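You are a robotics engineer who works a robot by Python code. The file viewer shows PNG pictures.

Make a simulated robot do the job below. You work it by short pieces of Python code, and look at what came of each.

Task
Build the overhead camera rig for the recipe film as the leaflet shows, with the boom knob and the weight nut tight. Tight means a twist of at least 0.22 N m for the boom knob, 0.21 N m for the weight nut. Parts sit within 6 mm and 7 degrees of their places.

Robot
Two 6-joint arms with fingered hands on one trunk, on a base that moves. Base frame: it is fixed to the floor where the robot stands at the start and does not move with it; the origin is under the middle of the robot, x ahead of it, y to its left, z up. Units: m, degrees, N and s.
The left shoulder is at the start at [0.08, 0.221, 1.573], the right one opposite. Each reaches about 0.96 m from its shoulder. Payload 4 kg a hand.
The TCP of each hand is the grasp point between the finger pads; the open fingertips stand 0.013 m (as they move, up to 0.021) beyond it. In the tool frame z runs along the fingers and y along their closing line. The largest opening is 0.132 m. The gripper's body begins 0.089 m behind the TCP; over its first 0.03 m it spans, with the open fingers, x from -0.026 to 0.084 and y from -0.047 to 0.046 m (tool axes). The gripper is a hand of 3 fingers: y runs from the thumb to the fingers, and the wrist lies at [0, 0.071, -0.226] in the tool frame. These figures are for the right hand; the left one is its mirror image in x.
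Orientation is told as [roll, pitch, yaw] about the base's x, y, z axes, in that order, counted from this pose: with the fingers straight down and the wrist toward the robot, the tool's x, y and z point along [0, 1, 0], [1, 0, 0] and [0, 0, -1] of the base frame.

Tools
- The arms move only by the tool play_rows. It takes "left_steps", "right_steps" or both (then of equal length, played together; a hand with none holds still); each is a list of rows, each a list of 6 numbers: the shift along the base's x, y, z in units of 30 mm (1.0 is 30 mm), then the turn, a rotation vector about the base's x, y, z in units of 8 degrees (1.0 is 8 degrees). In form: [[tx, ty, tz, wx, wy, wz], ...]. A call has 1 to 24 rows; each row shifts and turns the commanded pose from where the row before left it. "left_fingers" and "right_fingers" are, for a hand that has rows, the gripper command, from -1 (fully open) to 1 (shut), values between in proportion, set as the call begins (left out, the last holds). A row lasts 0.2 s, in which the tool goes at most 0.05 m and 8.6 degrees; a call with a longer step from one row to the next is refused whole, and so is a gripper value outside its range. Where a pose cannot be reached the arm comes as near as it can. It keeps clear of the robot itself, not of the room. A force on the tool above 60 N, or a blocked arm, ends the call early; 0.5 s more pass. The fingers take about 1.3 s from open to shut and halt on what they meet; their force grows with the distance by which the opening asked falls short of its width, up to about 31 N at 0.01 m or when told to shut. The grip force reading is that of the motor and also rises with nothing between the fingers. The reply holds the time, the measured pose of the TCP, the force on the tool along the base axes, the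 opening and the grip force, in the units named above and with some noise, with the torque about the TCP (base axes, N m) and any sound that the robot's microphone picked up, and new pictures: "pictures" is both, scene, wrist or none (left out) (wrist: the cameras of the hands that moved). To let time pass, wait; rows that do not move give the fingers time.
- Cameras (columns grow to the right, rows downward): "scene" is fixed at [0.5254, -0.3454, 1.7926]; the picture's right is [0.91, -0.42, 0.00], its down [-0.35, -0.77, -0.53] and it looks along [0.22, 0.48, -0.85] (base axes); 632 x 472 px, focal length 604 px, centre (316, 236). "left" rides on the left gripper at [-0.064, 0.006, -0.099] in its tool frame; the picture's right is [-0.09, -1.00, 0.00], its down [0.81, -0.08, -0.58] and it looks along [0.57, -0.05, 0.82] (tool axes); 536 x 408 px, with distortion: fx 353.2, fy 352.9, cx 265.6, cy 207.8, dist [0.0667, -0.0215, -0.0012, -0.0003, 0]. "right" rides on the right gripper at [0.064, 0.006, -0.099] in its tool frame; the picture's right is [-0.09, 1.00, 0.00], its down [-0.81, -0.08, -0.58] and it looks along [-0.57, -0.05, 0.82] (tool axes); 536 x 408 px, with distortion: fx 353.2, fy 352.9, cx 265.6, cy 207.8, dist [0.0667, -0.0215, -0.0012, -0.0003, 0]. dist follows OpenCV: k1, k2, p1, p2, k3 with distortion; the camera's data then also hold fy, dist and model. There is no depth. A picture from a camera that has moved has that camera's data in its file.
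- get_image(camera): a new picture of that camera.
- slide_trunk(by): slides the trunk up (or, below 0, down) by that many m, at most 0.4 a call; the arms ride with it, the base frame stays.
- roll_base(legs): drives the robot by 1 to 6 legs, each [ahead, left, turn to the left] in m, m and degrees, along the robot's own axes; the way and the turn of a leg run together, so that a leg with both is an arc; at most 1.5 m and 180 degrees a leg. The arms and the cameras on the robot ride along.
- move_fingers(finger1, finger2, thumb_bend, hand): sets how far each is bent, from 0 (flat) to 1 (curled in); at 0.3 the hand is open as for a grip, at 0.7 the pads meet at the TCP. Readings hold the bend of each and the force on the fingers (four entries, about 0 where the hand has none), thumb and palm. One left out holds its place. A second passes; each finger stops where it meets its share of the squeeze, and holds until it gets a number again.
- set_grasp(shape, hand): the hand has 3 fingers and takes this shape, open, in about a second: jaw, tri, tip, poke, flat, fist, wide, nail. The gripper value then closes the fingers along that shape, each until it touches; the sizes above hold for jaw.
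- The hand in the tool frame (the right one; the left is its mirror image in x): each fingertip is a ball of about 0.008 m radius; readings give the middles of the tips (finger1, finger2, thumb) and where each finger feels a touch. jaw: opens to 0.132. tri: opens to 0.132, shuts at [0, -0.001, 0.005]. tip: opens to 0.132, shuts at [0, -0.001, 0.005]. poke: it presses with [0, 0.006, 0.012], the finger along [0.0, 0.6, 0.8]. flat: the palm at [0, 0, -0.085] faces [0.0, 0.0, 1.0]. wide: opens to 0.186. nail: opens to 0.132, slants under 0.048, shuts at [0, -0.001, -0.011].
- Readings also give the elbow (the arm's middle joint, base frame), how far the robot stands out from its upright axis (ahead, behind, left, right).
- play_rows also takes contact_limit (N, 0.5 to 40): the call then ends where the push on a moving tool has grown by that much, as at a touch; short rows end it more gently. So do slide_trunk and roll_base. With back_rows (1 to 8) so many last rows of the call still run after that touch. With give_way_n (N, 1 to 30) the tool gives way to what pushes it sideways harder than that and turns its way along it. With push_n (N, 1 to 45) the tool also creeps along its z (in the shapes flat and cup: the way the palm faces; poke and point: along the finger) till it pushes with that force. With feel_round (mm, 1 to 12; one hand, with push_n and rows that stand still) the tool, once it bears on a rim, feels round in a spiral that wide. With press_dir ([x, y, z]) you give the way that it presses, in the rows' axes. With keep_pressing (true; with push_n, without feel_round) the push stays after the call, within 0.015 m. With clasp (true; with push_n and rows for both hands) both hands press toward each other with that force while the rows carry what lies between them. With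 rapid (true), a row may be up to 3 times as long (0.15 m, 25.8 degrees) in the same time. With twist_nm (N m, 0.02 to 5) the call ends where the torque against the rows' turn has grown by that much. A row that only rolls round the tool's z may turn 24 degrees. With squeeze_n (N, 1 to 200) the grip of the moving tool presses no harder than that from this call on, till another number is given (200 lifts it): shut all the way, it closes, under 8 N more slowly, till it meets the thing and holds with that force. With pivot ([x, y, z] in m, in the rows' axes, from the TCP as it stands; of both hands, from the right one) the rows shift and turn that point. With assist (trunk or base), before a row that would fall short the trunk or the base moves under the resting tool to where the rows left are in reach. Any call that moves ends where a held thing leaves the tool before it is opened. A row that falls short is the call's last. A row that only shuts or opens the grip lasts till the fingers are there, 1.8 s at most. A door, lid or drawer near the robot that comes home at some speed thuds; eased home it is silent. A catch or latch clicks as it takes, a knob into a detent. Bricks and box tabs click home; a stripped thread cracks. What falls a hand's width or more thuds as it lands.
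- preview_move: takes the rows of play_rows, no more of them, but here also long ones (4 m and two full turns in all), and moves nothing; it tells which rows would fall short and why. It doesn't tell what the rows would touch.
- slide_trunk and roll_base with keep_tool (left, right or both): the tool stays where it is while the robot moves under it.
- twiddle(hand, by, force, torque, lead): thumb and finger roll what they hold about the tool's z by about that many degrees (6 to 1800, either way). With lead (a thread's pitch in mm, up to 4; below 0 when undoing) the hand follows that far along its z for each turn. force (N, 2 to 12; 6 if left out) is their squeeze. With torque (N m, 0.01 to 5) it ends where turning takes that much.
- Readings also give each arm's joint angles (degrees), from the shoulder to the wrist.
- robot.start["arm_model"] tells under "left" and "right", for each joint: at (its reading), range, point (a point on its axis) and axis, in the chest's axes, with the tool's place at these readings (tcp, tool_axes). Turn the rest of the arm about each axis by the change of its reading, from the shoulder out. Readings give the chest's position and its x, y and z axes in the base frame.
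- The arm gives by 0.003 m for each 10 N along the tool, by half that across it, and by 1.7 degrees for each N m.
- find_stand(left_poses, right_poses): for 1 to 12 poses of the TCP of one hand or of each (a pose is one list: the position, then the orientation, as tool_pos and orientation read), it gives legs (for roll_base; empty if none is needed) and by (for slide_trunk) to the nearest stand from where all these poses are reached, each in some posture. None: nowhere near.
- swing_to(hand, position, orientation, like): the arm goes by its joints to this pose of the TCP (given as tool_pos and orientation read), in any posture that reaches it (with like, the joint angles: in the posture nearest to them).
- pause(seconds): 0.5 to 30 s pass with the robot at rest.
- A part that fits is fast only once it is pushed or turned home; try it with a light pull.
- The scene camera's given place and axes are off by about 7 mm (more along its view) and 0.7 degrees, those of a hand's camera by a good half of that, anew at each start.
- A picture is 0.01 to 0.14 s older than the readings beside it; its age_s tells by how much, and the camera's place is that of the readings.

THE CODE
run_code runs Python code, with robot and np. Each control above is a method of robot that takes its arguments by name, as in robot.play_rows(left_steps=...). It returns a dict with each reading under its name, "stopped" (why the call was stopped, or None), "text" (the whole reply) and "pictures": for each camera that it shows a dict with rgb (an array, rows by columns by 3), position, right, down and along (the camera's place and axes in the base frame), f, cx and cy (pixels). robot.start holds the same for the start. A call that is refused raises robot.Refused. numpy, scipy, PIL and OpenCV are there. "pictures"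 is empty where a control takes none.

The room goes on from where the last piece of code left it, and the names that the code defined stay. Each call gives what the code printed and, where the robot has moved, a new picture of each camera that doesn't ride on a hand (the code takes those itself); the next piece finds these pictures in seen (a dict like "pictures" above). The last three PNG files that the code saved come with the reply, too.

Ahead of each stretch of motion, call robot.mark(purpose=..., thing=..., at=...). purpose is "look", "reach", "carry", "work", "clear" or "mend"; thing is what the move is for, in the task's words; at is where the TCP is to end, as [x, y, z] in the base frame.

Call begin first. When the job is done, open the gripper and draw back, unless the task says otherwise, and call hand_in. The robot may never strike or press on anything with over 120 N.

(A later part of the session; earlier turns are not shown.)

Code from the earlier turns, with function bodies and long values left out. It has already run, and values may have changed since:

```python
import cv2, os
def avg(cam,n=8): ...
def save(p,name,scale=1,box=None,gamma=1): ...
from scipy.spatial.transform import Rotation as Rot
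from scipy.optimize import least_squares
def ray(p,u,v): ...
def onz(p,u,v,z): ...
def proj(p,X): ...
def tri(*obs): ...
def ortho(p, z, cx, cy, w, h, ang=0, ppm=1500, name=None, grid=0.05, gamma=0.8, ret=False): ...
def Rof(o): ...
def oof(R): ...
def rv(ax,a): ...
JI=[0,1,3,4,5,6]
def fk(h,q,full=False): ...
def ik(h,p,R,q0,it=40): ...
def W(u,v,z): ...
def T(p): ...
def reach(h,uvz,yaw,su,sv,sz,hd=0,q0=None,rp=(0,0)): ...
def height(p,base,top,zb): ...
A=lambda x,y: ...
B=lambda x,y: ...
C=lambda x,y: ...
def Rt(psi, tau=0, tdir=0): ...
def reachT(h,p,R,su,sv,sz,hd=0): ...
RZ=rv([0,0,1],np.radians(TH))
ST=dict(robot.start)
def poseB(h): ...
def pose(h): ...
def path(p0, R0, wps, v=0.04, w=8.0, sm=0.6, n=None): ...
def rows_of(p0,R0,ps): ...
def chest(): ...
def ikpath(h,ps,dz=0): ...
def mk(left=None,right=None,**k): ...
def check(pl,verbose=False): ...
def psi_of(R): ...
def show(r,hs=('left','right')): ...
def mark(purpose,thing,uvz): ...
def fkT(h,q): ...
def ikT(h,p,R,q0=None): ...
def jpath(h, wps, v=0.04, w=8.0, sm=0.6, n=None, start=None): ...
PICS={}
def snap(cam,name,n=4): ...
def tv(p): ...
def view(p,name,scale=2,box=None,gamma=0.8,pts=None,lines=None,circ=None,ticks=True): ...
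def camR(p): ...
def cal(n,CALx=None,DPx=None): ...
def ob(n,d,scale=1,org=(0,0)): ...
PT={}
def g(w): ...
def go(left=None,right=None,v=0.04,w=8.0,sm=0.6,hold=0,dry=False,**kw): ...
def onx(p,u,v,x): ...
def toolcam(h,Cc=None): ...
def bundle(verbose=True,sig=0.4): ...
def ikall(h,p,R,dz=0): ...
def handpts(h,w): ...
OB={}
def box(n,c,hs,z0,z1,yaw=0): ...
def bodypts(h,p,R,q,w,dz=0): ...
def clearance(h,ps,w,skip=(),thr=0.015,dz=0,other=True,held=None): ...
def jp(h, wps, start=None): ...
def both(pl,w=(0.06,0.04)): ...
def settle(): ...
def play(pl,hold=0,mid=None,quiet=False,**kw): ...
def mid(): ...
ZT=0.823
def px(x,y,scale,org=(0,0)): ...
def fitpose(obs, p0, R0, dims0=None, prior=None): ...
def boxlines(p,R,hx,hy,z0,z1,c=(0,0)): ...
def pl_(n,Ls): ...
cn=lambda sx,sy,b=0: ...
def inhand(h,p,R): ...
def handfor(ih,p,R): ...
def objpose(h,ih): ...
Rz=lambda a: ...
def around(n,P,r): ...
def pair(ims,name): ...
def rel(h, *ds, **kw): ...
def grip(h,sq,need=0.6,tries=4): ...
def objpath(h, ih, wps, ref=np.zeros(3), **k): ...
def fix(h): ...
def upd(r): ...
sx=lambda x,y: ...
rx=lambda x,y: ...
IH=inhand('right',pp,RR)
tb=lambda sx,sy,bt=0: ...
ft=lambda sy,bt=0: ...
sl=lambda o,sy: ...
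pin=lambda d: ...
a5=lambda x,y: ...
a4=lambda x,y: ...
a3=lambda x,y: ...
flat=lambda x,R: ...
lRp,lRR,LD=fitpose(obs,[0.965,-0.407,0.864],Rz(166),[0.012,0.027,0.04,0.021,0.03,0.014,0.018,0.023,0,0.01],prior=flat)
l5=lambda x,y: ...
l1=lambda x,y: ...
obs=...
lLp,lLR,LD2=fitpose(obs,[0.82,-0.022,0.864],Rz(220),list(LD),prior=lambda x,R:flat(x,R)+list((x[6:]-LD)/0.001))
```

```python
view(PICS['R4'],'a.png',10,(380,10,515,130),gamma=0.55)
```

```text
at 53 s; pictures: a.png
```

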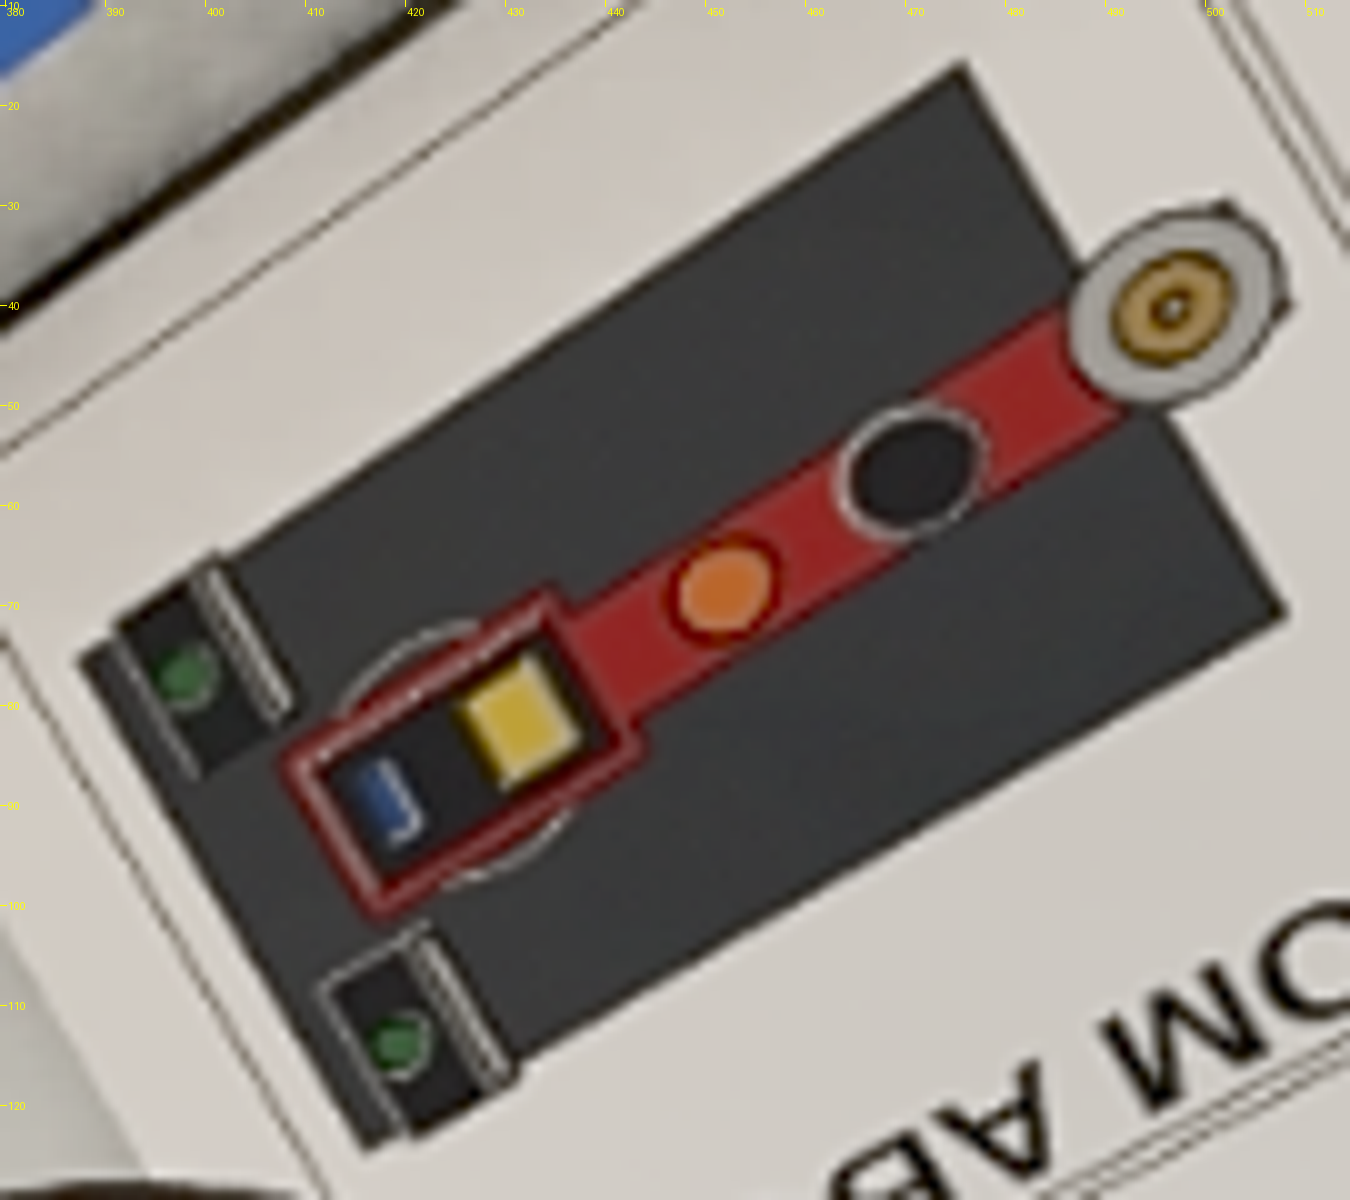

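```python
p=PICS['R4']; K=np.array([[p['f'],0,p['cx']],[0,p['fy'],p['cy']],[0,0,1]])
und=lambda L:cv2.undistortPoints(np.array([[px(x,y,10,(380,10)) for x,y in L]],float),K,np.array(p['dist'])).reshape(-1,2)
c2=cal('R2'); cor=[onz(c2,*px(x,y,2.2),0.832) for x,y in [(638,338),(674,780),(5,388)]]; print(cor)
# plate: far-right, near-right, near-left, far-left
Hh=cv2.getPerspectiveTransform(np.float32(und([(366,1150),(80,659),(962,63),(1287,614)])*100),np.float32([[89,-129],[-89,-129],[-89,129],[89,129]]))
for n,q in dict(gN=(187,677),gF=(400,1046),knob=(911,472),nut=(1174,307),cap=(724,590),bat=(520,722),card=(388,800),lampN_back=(112,627),lampN_front=(217,553),lampF_back=(318,990),lampF_front=(430,925),circ1=(400,645),circ2=(515,858)).items():
    print(n,cv2.perspectiveTransform(und([q])[None]*100,Hh)[0,0].round(1))
ctr=np.array([0.649,(cor[0][1]+cor[2][1])/2]); print(ctr,[(k,((PT[k][:2]-ctr)*1000).round(1)) for k in('sN','sF','sC','X')])
```

```text
[array([ 0.7381, -0.3933,  0.832 ]), array([ 0.5609, -0.3937,  0.832 ]), array([ 0.738 , -0.1357,  0.832 ])]
gN [ -65.7 -106.3]
gF [  66.5 -106.8]
knob [-0.1 73.6]
nut [  0.  141.7]
cap [ 0.1 22.2]
bat [  1.1 -37.3]
card [ -0.2 -76.6]
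lampN_back [ -91.7 -117.1]
lampN_front [-92.5 -82.9]
lampF_back [  38.4 -118.2]
lampF_front [ 39.2 -83.7]
circ1 [-38.1 -53.8]
circ2 [ 35.2 -55.8]
[ 0.649  -0.2645] [('sN', array([ -65.5, -104.7])), ('sF', array([  65.7, -104.3])), ('sC', array([ 0.2, 75. ])), ('X', array([  0.1, -54.7]))]
at 53 s; pictures: none, as the robot has not moved
```

```python
box('pF',(0.7147,-0.3688),(0.006,0.006),ZT,0.932)
box('lampR',lRp[:2],(0.0125,0.0275),ZT,0.8655,162.5); box('lampL',lLp[:2],(0.0125,0.0275),ZT,0.8655,218.6)
mark('clear','second lamp post',pose('right')[0]+[0,0,0.04])
r=upd(robot.play_rows(right_steps=[[0]*6],right_fingers=g(0.048))); show(r,['right'])
p,R=pose('right'); hR=np.r_[lRp[:2],0.930]; hL=np.r_[lLp[:2],0.930]; RRl=Rt(162.5); RLl=Rt(38.6)
pl=mk(right=[(p+[0.006,0,0.045],R,0.025),((0.86,-0.375,0.965),Rt(145,10,180)),(hR,RRl)],left=[(hL,RLl)])
clearance('right',pl['right'],0.048,thr=0.04); clearance('left',pl['left'],0.06,thr=0.03)
down=[(hR-[0,0,0.072],RRl)]; clearance('right',down,0.048,thr=0.04,dz=-0.072); clearance('left',[(hL-[0,0,0.072],RLl)],0.048,thr=0.04,dz=-0.072)
```

```text
t=54.2 right uvz [ 0.7121 -0.3736  0.9124] psi 110.9 z [-0.527  0.05  -0.848] F [ 0.2  0.5 -0.1] M [ 0.02 -0.03 -0.01] w 0.0477 gf 0.0 ff [0.0, 0.0, 0.0, 0.1, 0.0, 0.0] q [  -9   12   69  -30  -98 -115]
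  > right joints allow a turn about the tool's z of: [40.0, -60.0]
right 11 rows; short: [] qmin [  -9   12   51  -31 -102 -152] qmax [  -1   28   77  -18  -42 -115] | near: {'col': (38, 7, 'cam'), 'stud': (29, 7, 'cam'), 'pF': (14, 0, 'finger')}
left 11 rows; short: [] qmin [  -3   22   58   27 -112   44] qmax [  -2   23   60   28 -111   45] | near: {}
right 1 rows; short: [] qmin [  -1   28   51  -18  -42 -152] qmax [  -1   28   51  -18  -42 -152] | near: {'table': (21, 0, 'finger'), 'lampR': (11, 0, 'finger'), 'knob': (10, 0, 'finger')}
left 1 rows; short: [] qmin [  -3   23   58   27 -111   44] qmax [  -3   23   58   27 -111   44] | near: {'table': (21, 0, 'finger'), 'lampL': (11, 0, 'finger')}
at 54 s; pictures: scene
```

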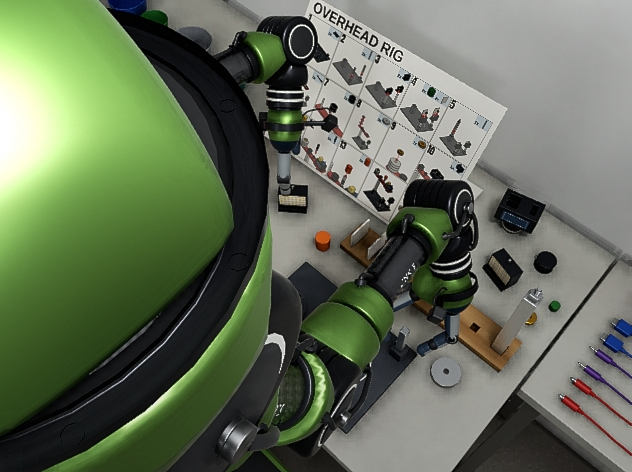

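```python
mark('reach','lamps',hR-[0,0,0.072])
r=play(pl,hold=1,left_fingers=g(0.045),right_fingers=g(0.043)); settle()
print(pose('right')[0]-hR,pose('left')[0]-hL)
def lamplines(p,R): 
    b,a,H,f,hf,s0,s1,sa,pxx,ph=LD
    return boxlines(p,R,b,a,-H,0)+boxlines(p,R,(f-b)/2,a,-H,-hf,((f+b)/2,0))+[np.array([[pxx,0,0],[pxx,0,ph]])@R.T+p]
LD=np.array([0.0125,0.0275,0.044,0.0213,0.0343,0.0146,0.0184,0.0248,-0.0019,0.009])
snap('right','R14'); snap('left','L14')
pair([view(PICS['R14'],None,1.6,lines=pl_('R14',lamplines(lRp,lRR)),gamma=0.6),view(PICS['L14'],None,1.6,lines=pl_('L14',lamplines(lLp,lLR)),gamma=0.6)],'a.png')
```

```text
t=56.9 left uvz [ 0.8166 -0.0252  0.9309] psi 38.9 z [-0.005  0.002 -1.   ] F [-0.8 -0.2  0. ] M [-0.02 -0.01  0.01] w 0.0459 gf 0.1 ff [0.1, 0.0, 0.0, 0.0, 0.0, 0.1] q [  -3   22   60   27 -112   45]
t=56.9 right uvz [ 0.9683 -0.4076  0.9282] psi 162.8 z [-0.002  0.005 -1.   ] F [ 0.3 -0.2 -0.3] M [-0.02 -0.01 -0.01] w 0.0425 gf 0.0 ff [0.1, 0.0, 0.0, 0.0, 0.1, 0.0] q [   0   28   52  -17  -42 -153]
  > left joints allow a turn about the tool's z of: [10.0, -120.0]
  > right joints allow a turn about the tool's z of: [50.0, -10.0]
[ 0.0039 -0.0004 -0.0023] [-0.0015 -0.0016  0.0008]
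at 57 s; pictures: scene, a.png
```

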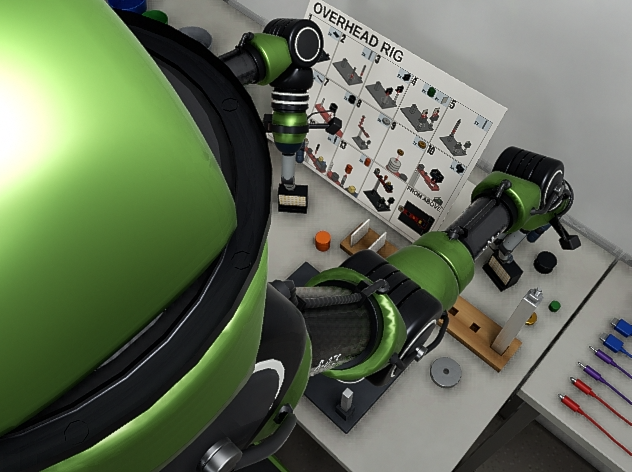

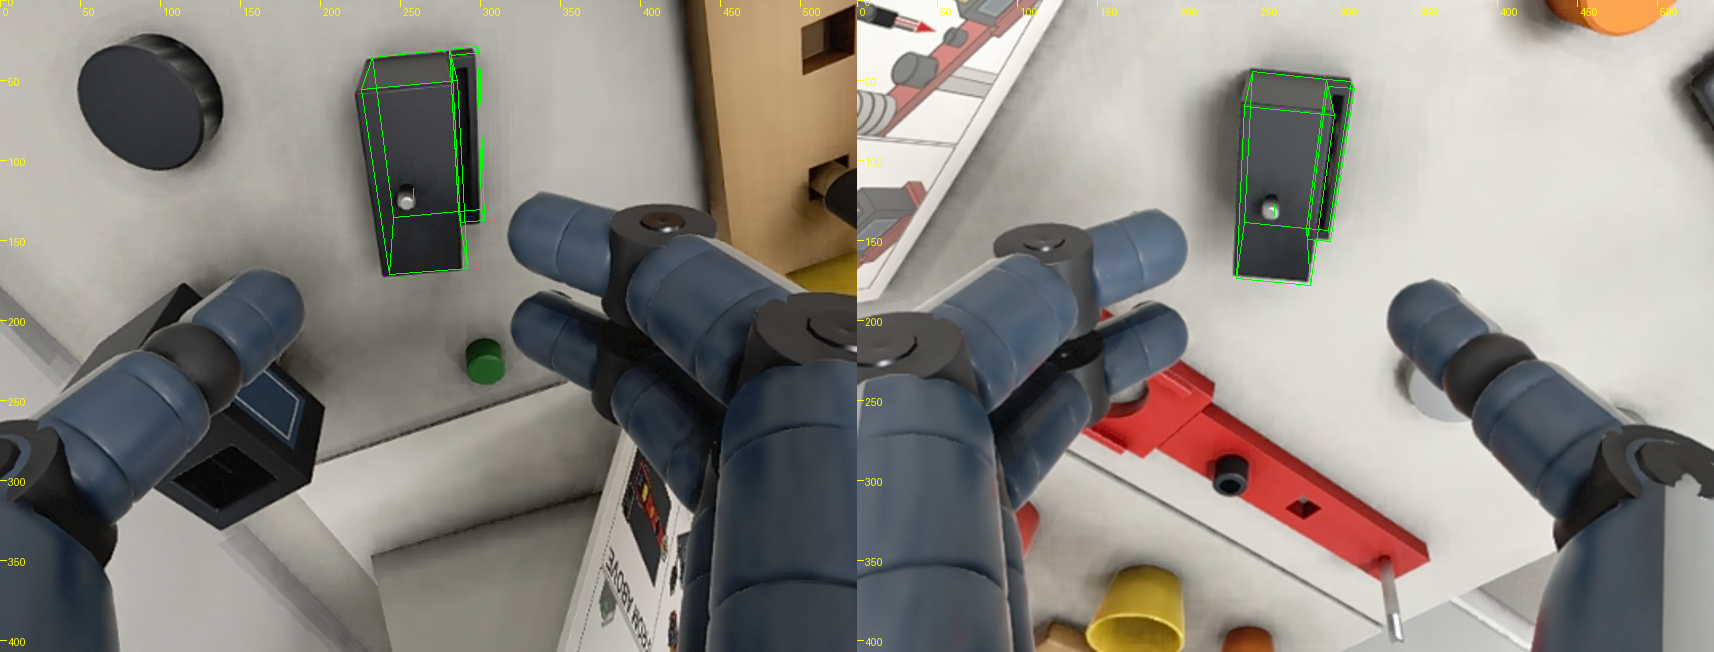

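```python
from scipy.ndimage import map_coordinates, gaussian_filter
def boxedges(hx,hy,z0,z1,c=(0,0),only=None,n=14):
    # edges as (points, tangent, normals of the two faces)
    E=[];t=np.linspace(0.1,0.9,n)[:,None]; ex,ey,ez=np.eye(3); o=np.array([c[0],c[1],0.])
    def add(a,b,n1,n2,tag):
        if only is None or tag in only: a=np.array(a)+o;b=np.array(b)+o; E.append((a+(b-a)*t,np.tile((b-a)/np.linalg.norm(b-a),(n,1)),np.tile(n1,(n,1)),np.tile(n2,(n,1))))
    for z,nz,tg in((z1,ez,'top'),(z0,-ez,'bot')):
        for s in(1,-1): add((s*hx,-hy,z),(s*hx,hy,z),nz,s*ex,tg); add((-hx,s*hy,z),(hx,s*hy,z),nz,s*ey,tg)
    for s in(1,-1):
        for u in(1,-1): add((s*hx,u*hy,z0),(s*hx,u*hy,z1),s*ex,u*ey,'side')
    return E
def circedges(r,z,up=1,c=(0,0),n=48,inner=False):
    a=np.linspace(0,2*np.pi,n,endpoint=False); d=np.c_[np.cos(a),np.sin(a),0*a]
    return [(d*r+[c[0],c[1],z],np.c_[-np.sin(a),np.cos(a),0*a],np.tile([0,0,up],(n,1)),-d if inner else d)]
def fingermask(n):
    p=PICS[n]
    if p['cam']=='scene' or 'tips' not in p: return None
    h=p['cam']; tc=toolcam(h); M=np.zeros(p['rgb'].shape[:2],np.uint8)
    for tip in p['tips']:
        w=2*(abs(tip[1])-0.008); Hh=handpts(h,max(w,0))[:15]; sy=np.sign(tip[1]) if abs(tip[1])>0.004 else 1
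        for x,y,z,r_,_ in Hh:
            P=np.array([tip[0],sy*y,z]); d=(P-tc['position'])@tc['along']
            if d>0.02: q=proj(tc,P)[0]; cv2.circle(M,(int(q[0]),int(q[1])),int(353*(r_+0.0012)/d),1,-1)
    return M
def edgefit(names,model,p0,R0,dims0=(),prior=None,rads=(7,4,2.5,1.5),mask=True,quiet=False,minG=4):
    names=[names] if isinstance(names,str) else names
    x=np.r_[p0,0,0,0,dims0].astype(float); cams={n:cal(n) for n in names}
    ims={n:gaussian_filter(255*(np.clip(PICS[n]['rgb'],0,255)/255)**0.6,(0.6,0.6,0)) for n in names}; MK={n:fingermask(n) if mask else None for n in names}
    def geo(x):
        R=Rot.from_rotvec(x[3:6]).as_matrix()@R0; E=model(x[6:]); return R,[np.concatenate([e[k] for e in E])@R.T+(x[:3] if k==0 else 0) for k in range(4)]
    for rad in rads:
        R,(P,Tn,N1,N2)=geo(x); M=[]
        for n in names:
            c=cams[n]; vw=c['position']-P; vw/=np.linalg.norm(vw,axis=1)[:,None]
            vis=((vw*N1).sum(1)>0.03)|((vw*N2).sum(1)>0.03)
            q=proj(c,P); t=proj(c,P+Tn*1e-4)-q; t/=np.linalg.norm(t,axis=1)[:,None]+1e-12; nr=np.c_[-t[:,1],t[:,0]]
            Hh,Ww=ims[n].shape[:2]; vis&=(q[:,0]>3)&(q[:,0]<Ww-4)&(q[:,1]>3)&(q[:,1]<Hh-4)
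            if MK[n] is not None: vis&=MK[n][np.clip(q[:,1].astype(int),0,Hh-1),np.clip(q[:,0].astype(int),0,Ww-1)]==0
            s=np.arange(-rad-1,rad+1.01,0.25); pr=0
            for o in(-1,0,1):
                G=q[:,None]+s[None,:,None]*nr[:,None]+o*t[:,None]
                pr=pr+np.stack([map_coordinates(ims[n][...,k],[G[...,1],G[...,0]],order=1,mode='nearest') for k in range(3)],-1)/3
            gr=np.linalg.norm(pr[:,4:]-pr[:,:-4],axis=2); ss=s[2:-2]; j=(gr*np.exp(-(ss/(1.5*rad))**2)).argmax(1); gm=gr[np.arange(len(j)),j]
            wv=gr*(np.abs(ss[None]-ss[j][:,None])<0.8); wv=np.maximum(wv-0.6*gm[:,None],0); off=(wv*ss).sum(1)/(wv.sum(1)+1e-9)
            ok=vis&(gm>minG)&(j>0)&(j<len(ss)-1); M.append((n,np.where(ok)[0],(q+off[:,None]*nr)[ok],nr[ok],np.minimum(1,gm[ok]/15)))
        def res(x):
            R,(P,_,_,_)=geo(x); r=[((proj(cams[n],P[i])-tq)*nr).sum(1)*w/0.6 for n,i,tq,nr,w in M if len(i)]
            pr_=np.array(prior(x,R)) if prior else np.zeros(0)
            r=np.concatenate(r); r=np.sign(r)*np.sqrt(np.log1p((r/(rad/2))**2))*(rad/2)
            return np.r_[r,pr_,(x[:3]-p0)/0.02,x[3:6]/0.3]
        s_=least_squares(res,x,x_scale=np.r_[[.001]*3,[.02]*3,[.001]*len(dims0)]); x=s_.x
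    R=Rot.from_rotvec(x[3:6]).as_matrix()@R0; sd=np.sqrt(np.diag(np.linalg.pinv(s_.jac.T@s_.jac)))
    if not quiet: print(names,'pos',x[:3],'moved',((x[:3]-p0)*1000).round(1),'yaw %.1f'%np.degrees(np.arctan2(R[1,0],R[0,0])),'tilt',np.degrees(R[:2,2]).round(1),'dims',x[6:],'n',[len(m[1]) for m in M],'rms %.2f'%(np.sqrt(np.mean(s_.fun**2))*0.6),'sd',(sd[:3]*1000).round(1),np.degrees(sd[3:6]).round(1))
    return x[:3],R,x[6:]
def snap(cam,name,n=4):
    ps=[robot.get_image(camera=cam)['pictures'][cam] for _ in range(n)]
    p=dict(ps[-1]); p['rgb']=np.mean([np.asarray(q['rgb']).astype(np.float32) for q in ps],0); p['cam']=cam
    if cam!='scene': p['tcp']=pose(cam); p['tips']=np.array(ST[cam+'_fingertips'])
    PICS[name]=p; return p
def lampmodel(d):
    b,a,H,f,hf=LD[:5]; E=boxedges(b,a,-H,0,only=('top',))
    S=boxedges(b,a,-H,0,only=('side',)); E+=S[2:]; E+=[e for e in boxedges(b,a,-hf,0,only=('side',))[:2]]
    Bt=boxedges(b,a,-H,0,only=('bot',)); E+=[Bt[1],Bt[2],Bt[3]]
    return E
for n,p0,R0 in(('R14',lRp,lRR),('L14',lLp,lLR)):
    a=edgefit(n,lampmodel,p0,R0,prior=lambda x,R:flat(x,R)+[(x[2]-0.8655)/0.001]); globals()['fit'+n]=a
    b=edgefit(n,lampmodel,p0,R0)
pair([view(PICS['R14'],None,4,(190,10,340,190),lines=pl_('R14',lamplines(*fitR14[:2])),gamma=0.6),view(PICS['L14'],None,4,(190,20,340,200),lines=pl_('L14',lamplines(*fitL14[:2])),gamma=0.6)],'a.png')
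```

```text
['R14'] pos [ 0.9662 -0.4078  0.8668] moved [ 1.6 -0.5  1.4] yaw 162.0 tilt [-0. -0.] dims [] n [98] rms 0.33 sd [0.1 0.1 0.3] [0.1 0.1 0.2]
['R14'] pos [ 0.9662 -0.4075  0.8665] moved [ 1.7 -0.2  1.2] yaw 161.8 tilt [-0.2  0.5] dims [] n [98] rms 0.35 sd [0.1 0.1 0.3] [0.2 0.3 0.2]
['L14'] pos [ 0.8198 -0.0241  0.8665] moved [ 1.4 -0.7  0.7] yaw -141.4 tilt [ 0.  -0.1] dims [] n [98] rms 0.34 sd [0.1 0.1 0.3] [0.1 0.1 0.2]
['L14'] pos [ 0.8198 -0.0242  0.8666] moved [ 1.4 -0.8  0.8] yaw -141.6 tilt [-0.1 -0.4] dims [] n [98] rms 0.32 sd [0.1 0.1 0.3] [0.2 0.3 0.3]
at 57 s; pictures: a.png
```

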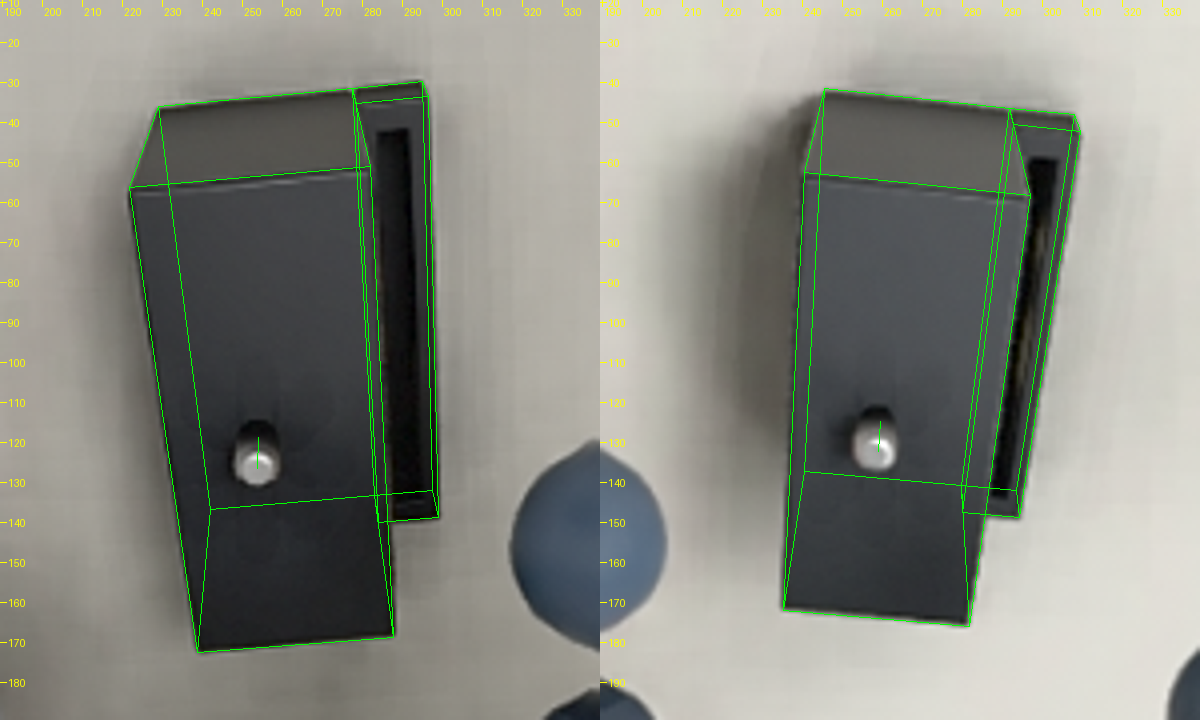

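```python
r=upd(robot.slide_trunk(by=-0.05)); print(ST['trunk travel left (down, up)'])
gR=np.r_[fitR14[0][:2],0.857]; gL=np.r_[fitL14[0][:2],0.857]
r=go(right=[(gR,Rt(162))],left=[(gL,Rt(38.6))],v=0.015,hold=1,sm=0.4)
print(pose('right')[0]-gR,pose('left')[0]-gL)
if np.linalg.norm(pose('right')[0]-gR)<0.003 and np.linalg.norm(pose('left')[0]-gL)<0.003:
    r=upd(robot.play_rows(left_steps=[[0]*6],right_steps=[[0]*6],left_fingers=1,right_fingers=1,squeeze_n=18)); r=settle(); show(r)
snap('right','R15'); snap('left','L15')
pair([view(PICS['R15'],None,1.6,gamma=0.6),view(PICS['L15'],None,1.6,gamma=0.6)],'a.png')
```

```text
[-0.776, 0.064]
t=59.5 left uvz [ 0.8204 -0.0237  0.8575] psi 38.4 z [ 0.002 -0.001 -1.   ] F [0.2 0.7 0. ] M [-0.    0.02  0.01] w 0.0459 gf 0.1 ff [0.1, 0.0, 0.0, 0.0, 0.0, 0.0] q [  -3   24   53   26 -107   42]
t=59.5 right uvz [ 0.9655 -0.4062  0.8567] psi 161.9 z [-0.004 -0.004 -1.   ] F [ 0.8  1.  -0.6] M [ 0.01 -0.03  0.02] w 0.0425 gf 0.1 ff [0.0, 0.1, 0.0, 0.0, 0.2, 0.0] q [  -1   29   45  -21  -38 -148]
  > left joints allow a turn about the tool's z of: [220.0, -120.0]
  > right joints allow a turn about the tool's z of: [40.0, -10.0]
[-0.0007  0.0017 -0.0003] [0.0006 0.0004 0.0005]
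t=61.7 left uvz [ 0.8205 -0.0237  0.8573] psi 38.4 z [ 0.003 -0.001 -1.   ] F [0.4 0.3 0.2] M [-0.01 -0.03  0.03] w 0.0235 gf 18.0 ff [8.1, 8.0, 0.0, 0.0, 16.2, 0.0] q [  -3   24   53   26 -107   42]
t=61.7 right uvz [ 0.9662 -0.4072  0.8567] psi 161.9 z [-0.002 -0.005 -1.   ] F [ 0.1 -0.6  0.6] M [0.04 0.02 0.02] w 0.0219 gf 18.0 ff [9.0, 9.5, 0.1, 0.0, 18.3, 0.0] q [  -1   29   45  -21  -38 -148]
  > left_touch: [[-0.0131, 0.0137, 0.0043], [0.0114, 0.0132, 0.005], [0.0004, -0.0133, 0.0035]]
  > right_touch: [[0.0121, 0.012, 0.0058], [-0.0104, 0.0126, 0.005], [-0.0001, -0.0125, 0.0039]]
at 62 s; pictures: scene, a.png
```

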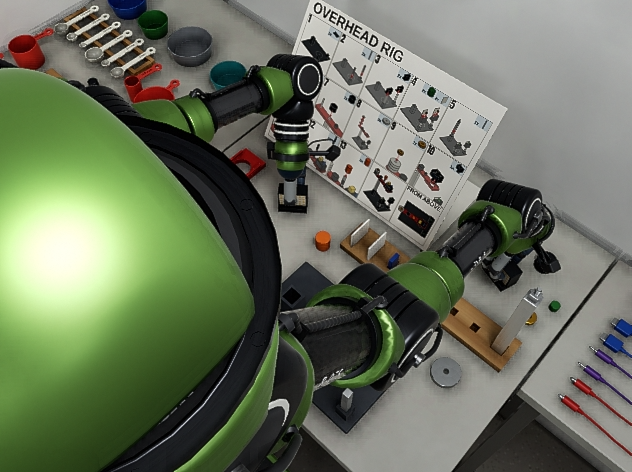

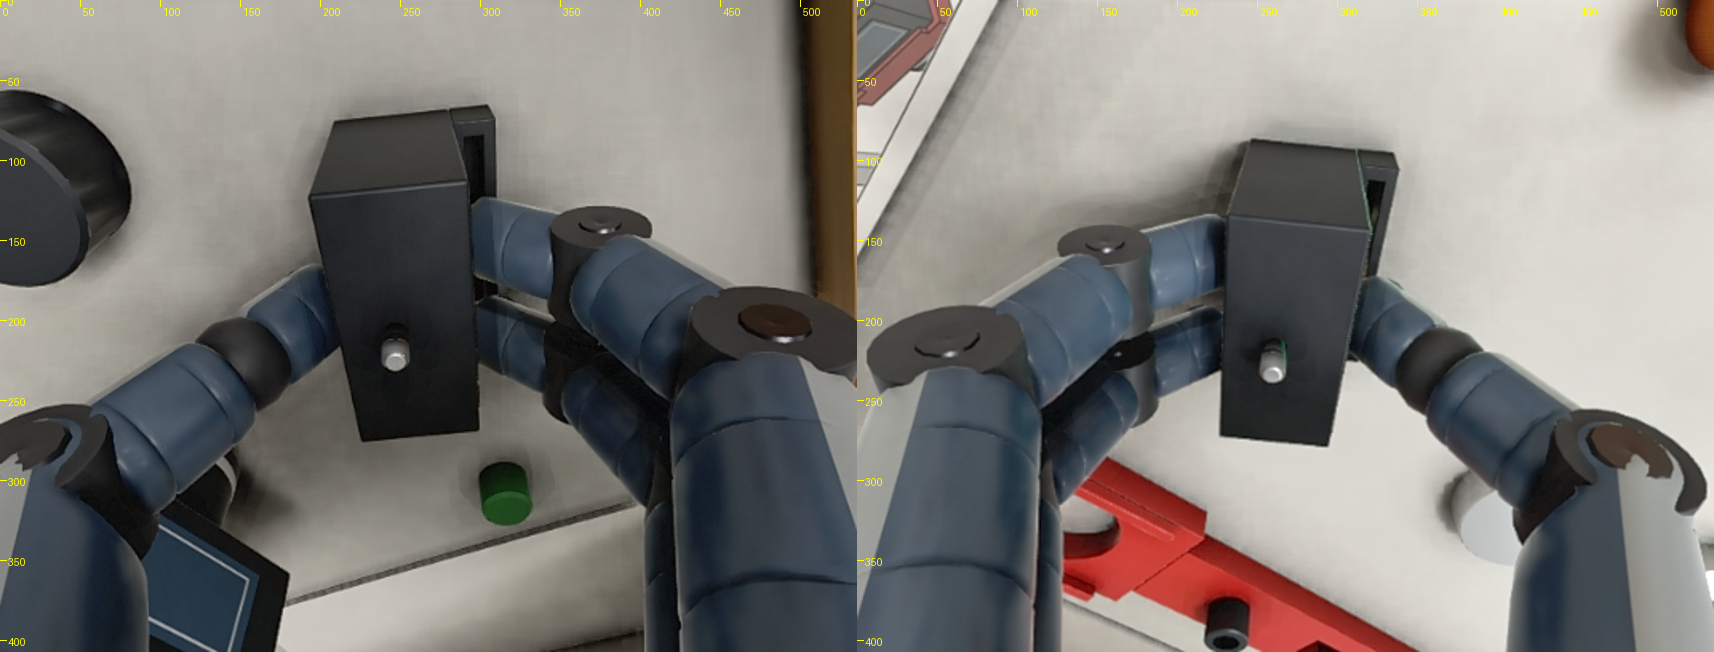

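```python
mark('carry','first lamp',(0.5835,-0.3692,0.95)); OB.pop('lampR'); OB.pop('lampL')
ihR0=inhand('right',fitR14[0],fitR14[1]); ihL0=inhand('left',fitL14[0],fitL14[1])
r=upd(robot.slide_trunk(by=0.062)); settle(); show(r); print(ST['trunk travel left (down, up)'])
snap('right','R16'); snap('left','L16')
a=edgefit('R16',lampmodel,*objpose('right',ihR0)); IHR=inhand('right',*a[:2])
b=edgefit('L16',lampmodel,*objpose('left',ihL0)); IHL=inhand('left',*b[:2]); print(IHR[0],IHL[0])
pair([view(PICS['R16'],None,3,(170,50,340,300),lines=pl_('R16',lamplines(*a[:2])),gamma=0.6),view(PICS['L16'],None,3,(190,50,360,300),lines=pl_('L16',lamplines(*b[:2])),gamma=0.6)],'a.png')
def heldbox(ih,hx,hy,z0,z1,r=0.002):
    P=np.array([(x,y,z) for x in np.linspace(-hx,hx,3) for y in np.linspace(-hy,hy,5) for z in np.linspace(z0,z1,3)]); return np.c_[P@ih[1].T+ih[0],np.full(len(P),r)]
lb=np.array([0,0,-0.044]); PN=np.array([0.5835,-0.3692,0.931]); PF=np.array([0.7147,-0.3688,0.931])
pl=objpath('right',IHR,[((0.92,-0.385,0.945),Rz(158)),((0.72,-0.345,0.962),Rz(122)),(PN+[0.045,0.02,0.02],Rz(98)),(PN+[0.012,0.0,0.014],Rz(90.25))],lb)
clearance('right',pl['right'],0.022,thr=0.03,held=heldbox(IHR,0.021,0.0275,-0.044,0))
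```

```text
t=63.6 left uvz [ 0.8199 -0.0232  0.9182] psi 38.4 z [ 0.002 -0.002 -1.   ] F [ 0.6 -0.1 -0.7] M [-0.01 -0.01 -0.01] w 0.0234 gf 17.8 ff [8.1, 8.1, 0.0, 0.0, 16.2, 0.0] q [  -3   24   53   26 -107   42]
t=63.6 right uvz [ 0.9661 -0.407   0.918 ] psi 161.8 z [-0.003 -0.005 -1.   ] F [ 1.1  0.2 -0.5] M [ 0.02 -0.02 -0.02] w 0.0219 gf 18.0 ff [9.0, 9.4, 0.0, 0.0, 18.4, 0.0] q [  -1   29   45  -21  -38 -148]
  > left_touch: [[-0.0124, 0.0127, 0.0044], [0.0113, 0.0129, 0.0048], [0.0003, -0.0124, 0.0026]]
  > right_touch: [[0.0115, 0.0131, 0.0054], [-0.0106, 0.0133, 0.0049], [0.0004, -0.0133, 0.0042]]
[-0.838, 0.002]
['R16'] pos [ 0.9646 -0.4078  0.9285] moved [-1.4 -0.1  0.5] yaw 161.2 tilt [-1.6  1.4] dims [] n [84] rms 0.26 sd [0.1 0.1 0.1] [0.1 0.2 0.2]
['L16'] pos [ 0.8202 -0.0229  0.9267] moved [ 1.1  0.7 -0.7] yaw -141.7 tilt [1.1 1.7] dims [] n [84] rms 0.28 sd [0.1 0.1 0.1] [0.2 0.2 0.2]
[ 0.0012  0.0012 -0.0105] [-0.      0.0004 -0.0085]
right 13 rows; short: [] qmin [ -22  -20   50  -38 -105 -149] qmax [ -2  27 114 -19 -41 -76] | near: {'pN': (11, 12, 'held'), 'pF': (24, 9, 'held')}
at 64 s; pictures: scene, a.png
```

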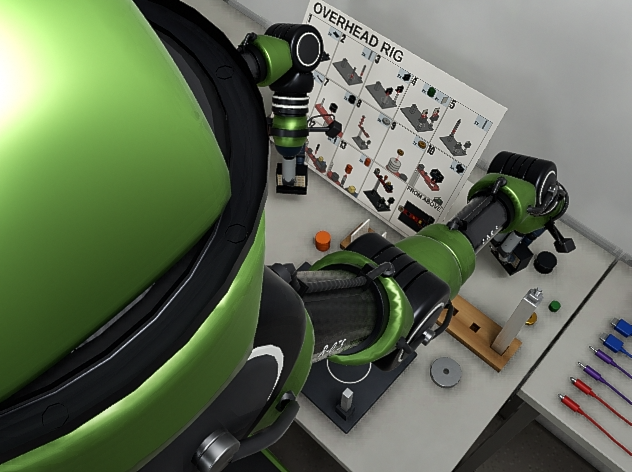

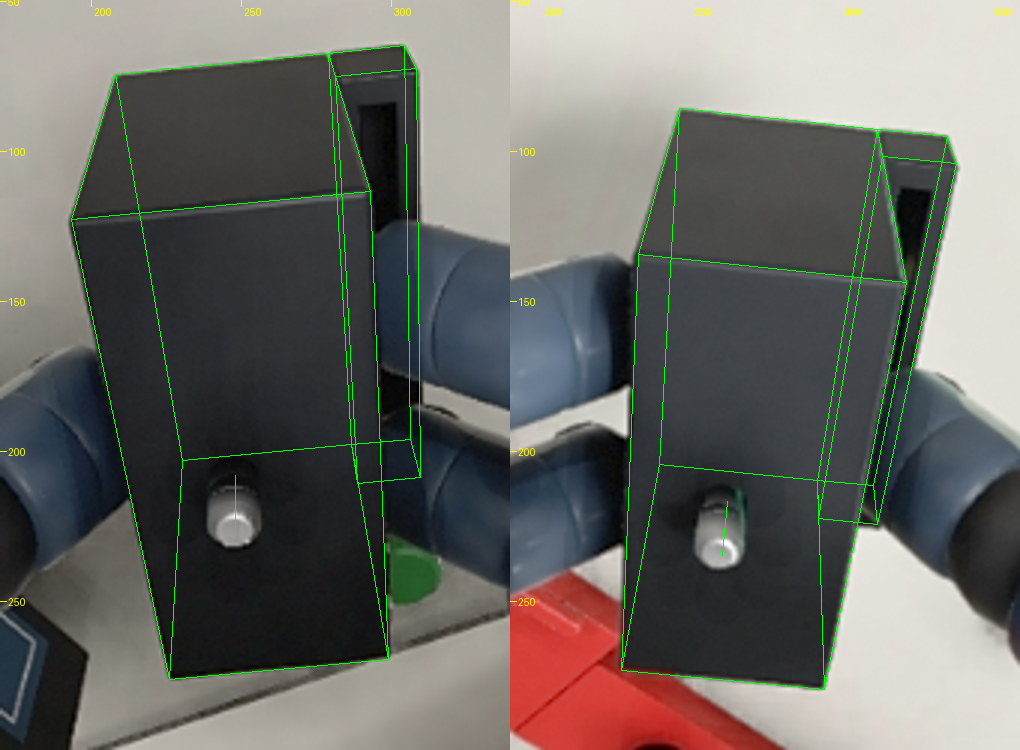

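```python
pl=objpath('right',IHR,[((0.92,-0.385,0.945),Rz(158)),((0.72,-0.345,0.96),Rz(122)),(PN+[0.034,0.0,0.012],Rz(90.25))],lb)
clearance('right',pl['right'],0.022,thr=0.03,held=heldbox(IHR,0.021,0.0275,-0.044,0))
if all(e<1e-3 for q,e in ikpath('right',pl['right'])):
    r=play(pl,hold=1); settle(); snap('right','R17',8)
    a=edgefit('R17',lampmodel,*objpose('right',IHR)); IHR=inhand('right',*a[:2]); print(IHR[0])
    postm=lambda d:boxedges(0.006,0.006,-0.06,0,only=('top','side'))
    b=edgefit('R17',postm,PN,Rz(0.25),prior=lambda x,R:[(x[2]-0.931)/0.0007,R[0,2]/0.01,R[1,2]/0.01],rads=(9,5,3,1.5))
    view(PICS['R17'],'a.png',4,(170,0,340,200),lines=pl_('R17',lamplines(*a[:2])+boxlines(b[0],b[1],0.006,0.006,-0.07,0)),gamma=0.6)
```

```text
right 13 rows; short: [] qmin [ -19  -17   50  -38 -105 -149] qmax [ -2  27 112 -19 -41 -78] | near: {'pN': (9, 12, 'held'), 'pF': (18, 9, 'held')}
t=66.9 right uvz [ 0.619  -0.3697  0.9768] psi 90.9 z [ 0.001  0.032 -0.999] F [-0.3  0.3 -2.1] M [-0.01 -0.03 -0.01] w 0.0223 gf 18.2 ff [8.3, 9.6, 0.0, 0.1, 18.0, 0.0] q [ -19  -17  112  -37 -105  -78]
  > right joints allow a turn about the tool's z of: [10.0, -90.0]
  > right_touch: [[0.0114, 0.0134, 0.0046], [-0.0105, 0.0122, 0.0048], [-0.0001, -0.013, 0.0023]]
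['R17'] pos [ 0.6154 -0.3693  0.9892] moved [ 0.  -0.2 -0. ] yaw 90.2 tilt [ 0.2 -0.2] dims [] n [83] rms 0.26 sd [0.1 0.1 0.1] [0.2 0.1 0.2]
[ 0.0012  0.001  -0.0105]
['R17'] pos [ 0.5826 -0.3694  0.9295] moved [-0.9 -0.2 -1.5] yaw -6.0 tilt [-0.7  0.1] dims [] n [81] rms 0.46 sd [0.1 0.1 0.6] [0.2 0.3 0.9]
at 67 s; pictures: scene, a.png
```

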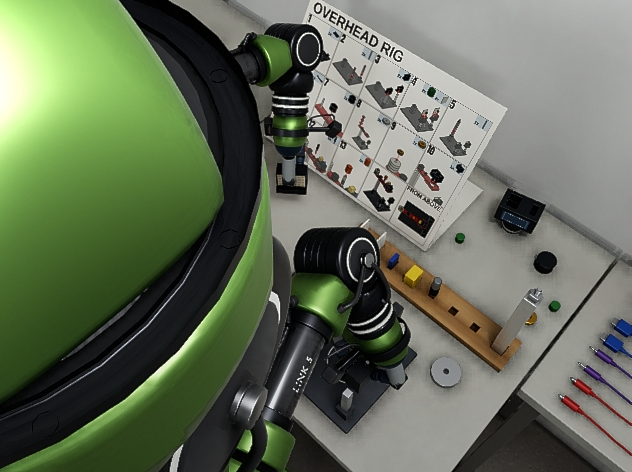

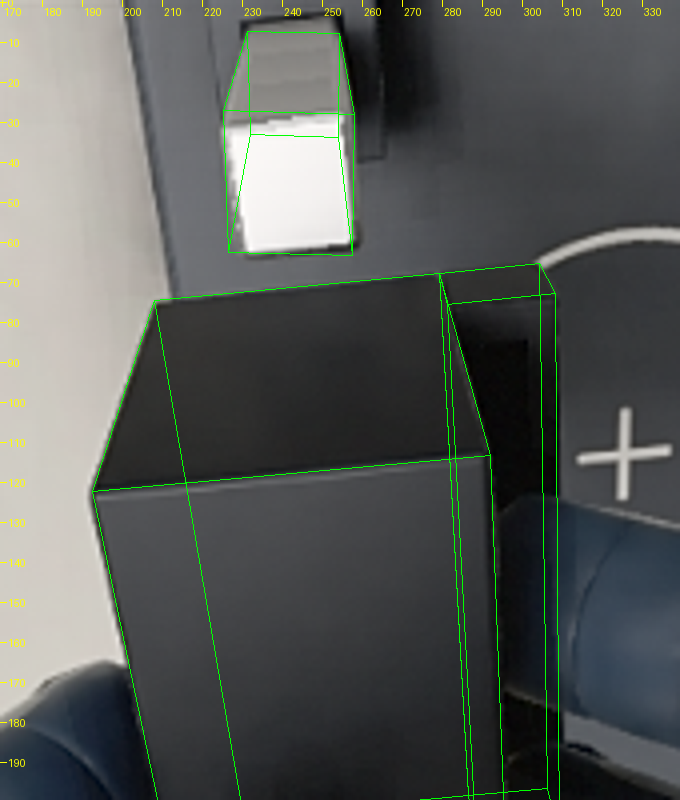

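```python
b=edgefit('R17',lambda d:boxedges(d[0],d[0],-0.06,0,only=('top',)),PN,Rz(0.25),[0.0056],prior=lambda x,R:[(x[2]-0.931)/0.0003,R[0,2]/0.005,R[1,2]/0.005,x[5]/0.01],rads=(6,4,2.5))
print(onz(cal('R17'),242,45.3,0.931))
view(PICS['R17'],'a.png',10,(210,0,275,75),lines=pl_('R17',boxlines(b[0],b[1],0.006,0.006,-0.07,0)[1:2]),gamma=0.7)
```

```text
['R17'] pos [ 0.5824 -0.3693  0.931 ] moved [-1.1 -0.1 -0. ] yaw 0.9 tilt [-0. -0.] dims [0.0054] n [56] rms 0.36 sd [0.1 0.1 0.3] [0.3 0.3 0.4]
[ 0.5821 -0.3693  0.931 ]
at 67 s; pictures: a.png
```

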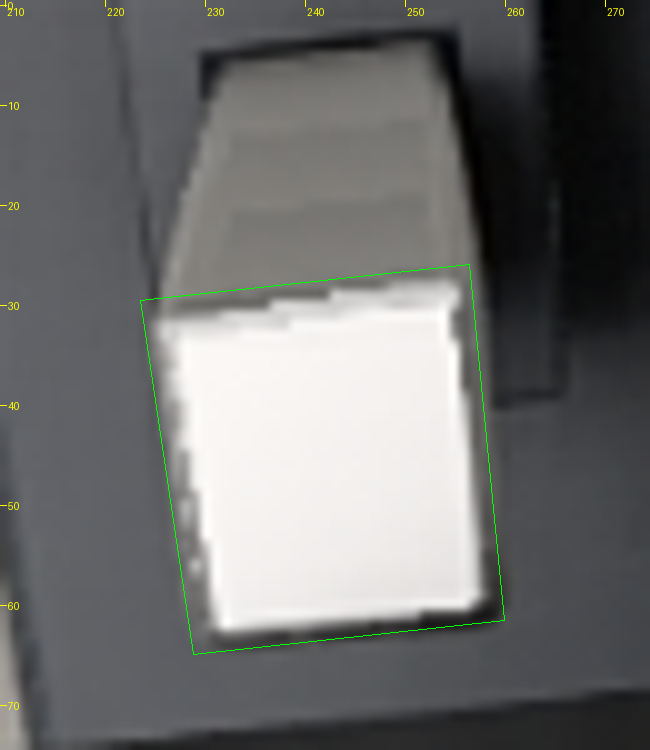

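```python
def objerr(h,ih,ref,tp,tR):
    p,R=objpose(h,ih); e=p+R@ref-tp; a=np.degrees(Rot.from_matrix(R@tR.T).as_rotvec()); print('obj err mm',(e*1000).round(1),'deg',a.round(1)); return e,a
def lower(h,ih,ref,tp,tR,depth,lim=3.5,first=0.003,step=0.005,**kw):
    # go down by depth from tp's height, taking out the sideways error in the first row
    e,a=objerr(h,ih,ref,tp,tR); tot=depth+e[2]
    rows=[(-e[0],-e[1],-0.001),(0,0,-first),(0,0,-first)]; rem=tot-0.001-2*first
    if rem>0: n=int(np.ceil(rem/step)); rows+=[(0,0,-rem/n)]*n
    r=rel(h,*rows,contact_limit=lim,**kw); objerr(h,ih,ref,tp,tR); return r
PN=np.array([0.5823,-0.3693,0.931])
r=play(objpath('right',IHR,[(PN+[0,0,0.004],Rz(90.6))],lb,v=0.02,sm=0.4),hold=1,quiet=True)
r=lower('right',IHR,lb,PN,Rz(90.6),0.036)
```

```text
obj err mm [3.3 1.7 5. ] deg [ 0.1 -0.5 -0.4]
STOPPED: stopped in row 3 (right hand): the force on the tool changed by as much as was asked; the commanded pose now lies on the row's line, as far along as the tool got
t=69.7 right uvz [ 0.583  -0.3714  0.9686] psi 90.9 z [ 0.009  0.031 -0.999] F [0.1 0.2 0.2] M [-0.01  0.06 -0.02] w 0.0229 gf 19.1 ff [9.0, 10.1, 0.0, 0.0, 19.0, 0.0] q [ -22  -23  114  -37 -104  -74]
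  > right joints allow a turn about the tool's z of: [20.0, -90.0]
  > stopped in row 3 (right hand): the force on the tool changed by as much as was asked; the commanded pose now lies on the row's line, as far along as the tool got
  > right_touch: [[0.0124, 0.0121, 0.0056], [-0.0108, 0.0127, 0.005], [0.0, -0.0128, 0.003]]
obj err mm [-0.4 -1.4  4. ] deg [ 0.1 -0.3 -0.4]
at 70 s; pictures: scene
```

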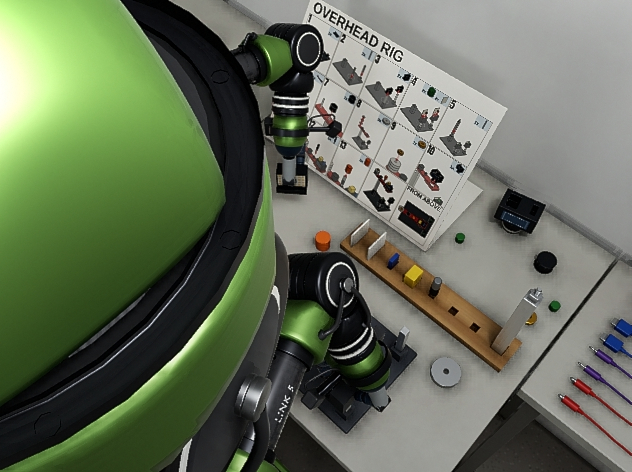

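```python
print(r['text'][r['text'].find('right_tool_pos'):][:700]); print('raw',RZ.T@ST['raw']['right'][0],'cam',pose('right')[0],'fk',fkT('right',np.array(ST['right_joint angles'])[JI])[0],ST['chest position'])
settle(); print('raw',RZ.T@ST['raw']['right'][0],'cam',pose('right')[0],'fk',fkT('right',np.array(ST['right_joint angles'])[JI])[0],ST['chest position'])
snap('right','R18',8); snap('scene','S18',8)
a=edgefit('R18',lampmodel,*objpose('right',IHR)); print(inhand('right',*a[:2])[0],IHR[0])
th=np.linspace(0,2*np.pi,60); CIRC=PT['X']+0.0368*np.c_[np.cos(th),np.sin(th),0*th]
plate=boxlines(np.array([0.6495,-0.2645,0.832]),Rz(0.15),0.0887,0.129,0,0)[:1]
pair([view(PICS['R17'],None,1.6,lines=pl_('R17',[CIRC]+plate),gamma=0.6),view(PICS['R18'],None,1.6,lines=pl_('R18',[CIRC]+plate+lamplines(*a[:2])),gamma=0.6)],'a.png')
view(PICS['S18'],'b.png',10,(310,350,390,440),gamma=0.55,lines=pl_('S18',lamplines(*a[:2])))
```

```text
right_tool_pos: [0.6802, -0.1253, 0.9684]
right_orientation: [-0.5, -1.9, 113.0]
right_force: [0.0, 0.2, 0.2]
right_ft_torque: [-0.03, 0.05, -0.02]
right_grip_width: 0.0229
right_grip_force: 19.1
right_shape: jaw
right_bend: [0.64, 0.64, 0.63]
right_finger forces: [9.0, 10.1, 0.0, 0.0, 19.0, 0.0]
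right_fingertips: [[0.0121, 0.0181, 0.0041], [-0.0122, 0.0176, 0.0054], [0.0005, -0.0187, 0.0024]]
right_touch: [[0.0124, 0.0121, 0.0056], [-0.0108, 0.0127, 0.005], [0.0, -0.0128, 0.003]]
right_joint angles: [-22.1, -22.6, 0.0, 114.4, -36.6, -104.1, -73.5]
right_elbow: [0.4056, -0.31, 1.2264]
right joints allow a turn about the tool's z of: [20.0, -90.0]
trunk travel left (down, up): [-0.838, 0.002]
raw [ 0.5837 -0.371   0.9684] cam [ 0.583  -0.3714  0.9686] fk [ 0.5795 -0.3714  0.9685] [0.3282, -0.0576, 1.5839]
raw [ 0.5827 -0.3711  0.9693] cam [ 0.5818 -0.3719  0.9692] fk [ 0.5786 -0.372   0.9685] [0.3279, -0.0574, 1.584]
['R18'] pos [ 0.5804 -0.3716  0.9799] moved [-0.  -0.3  0.3] yaw 90.1 tilt [-0.5 -0.6] dims [] n [84] rms 0.26 sd [0.1 0.1 0.1] [0.2 0.1 0.2]
[ 0.0013  0.0007 -0.0107] [ 0.0012  0.001  -0.0105]
at 70 s; pictures: scene, a.png, b.png
```

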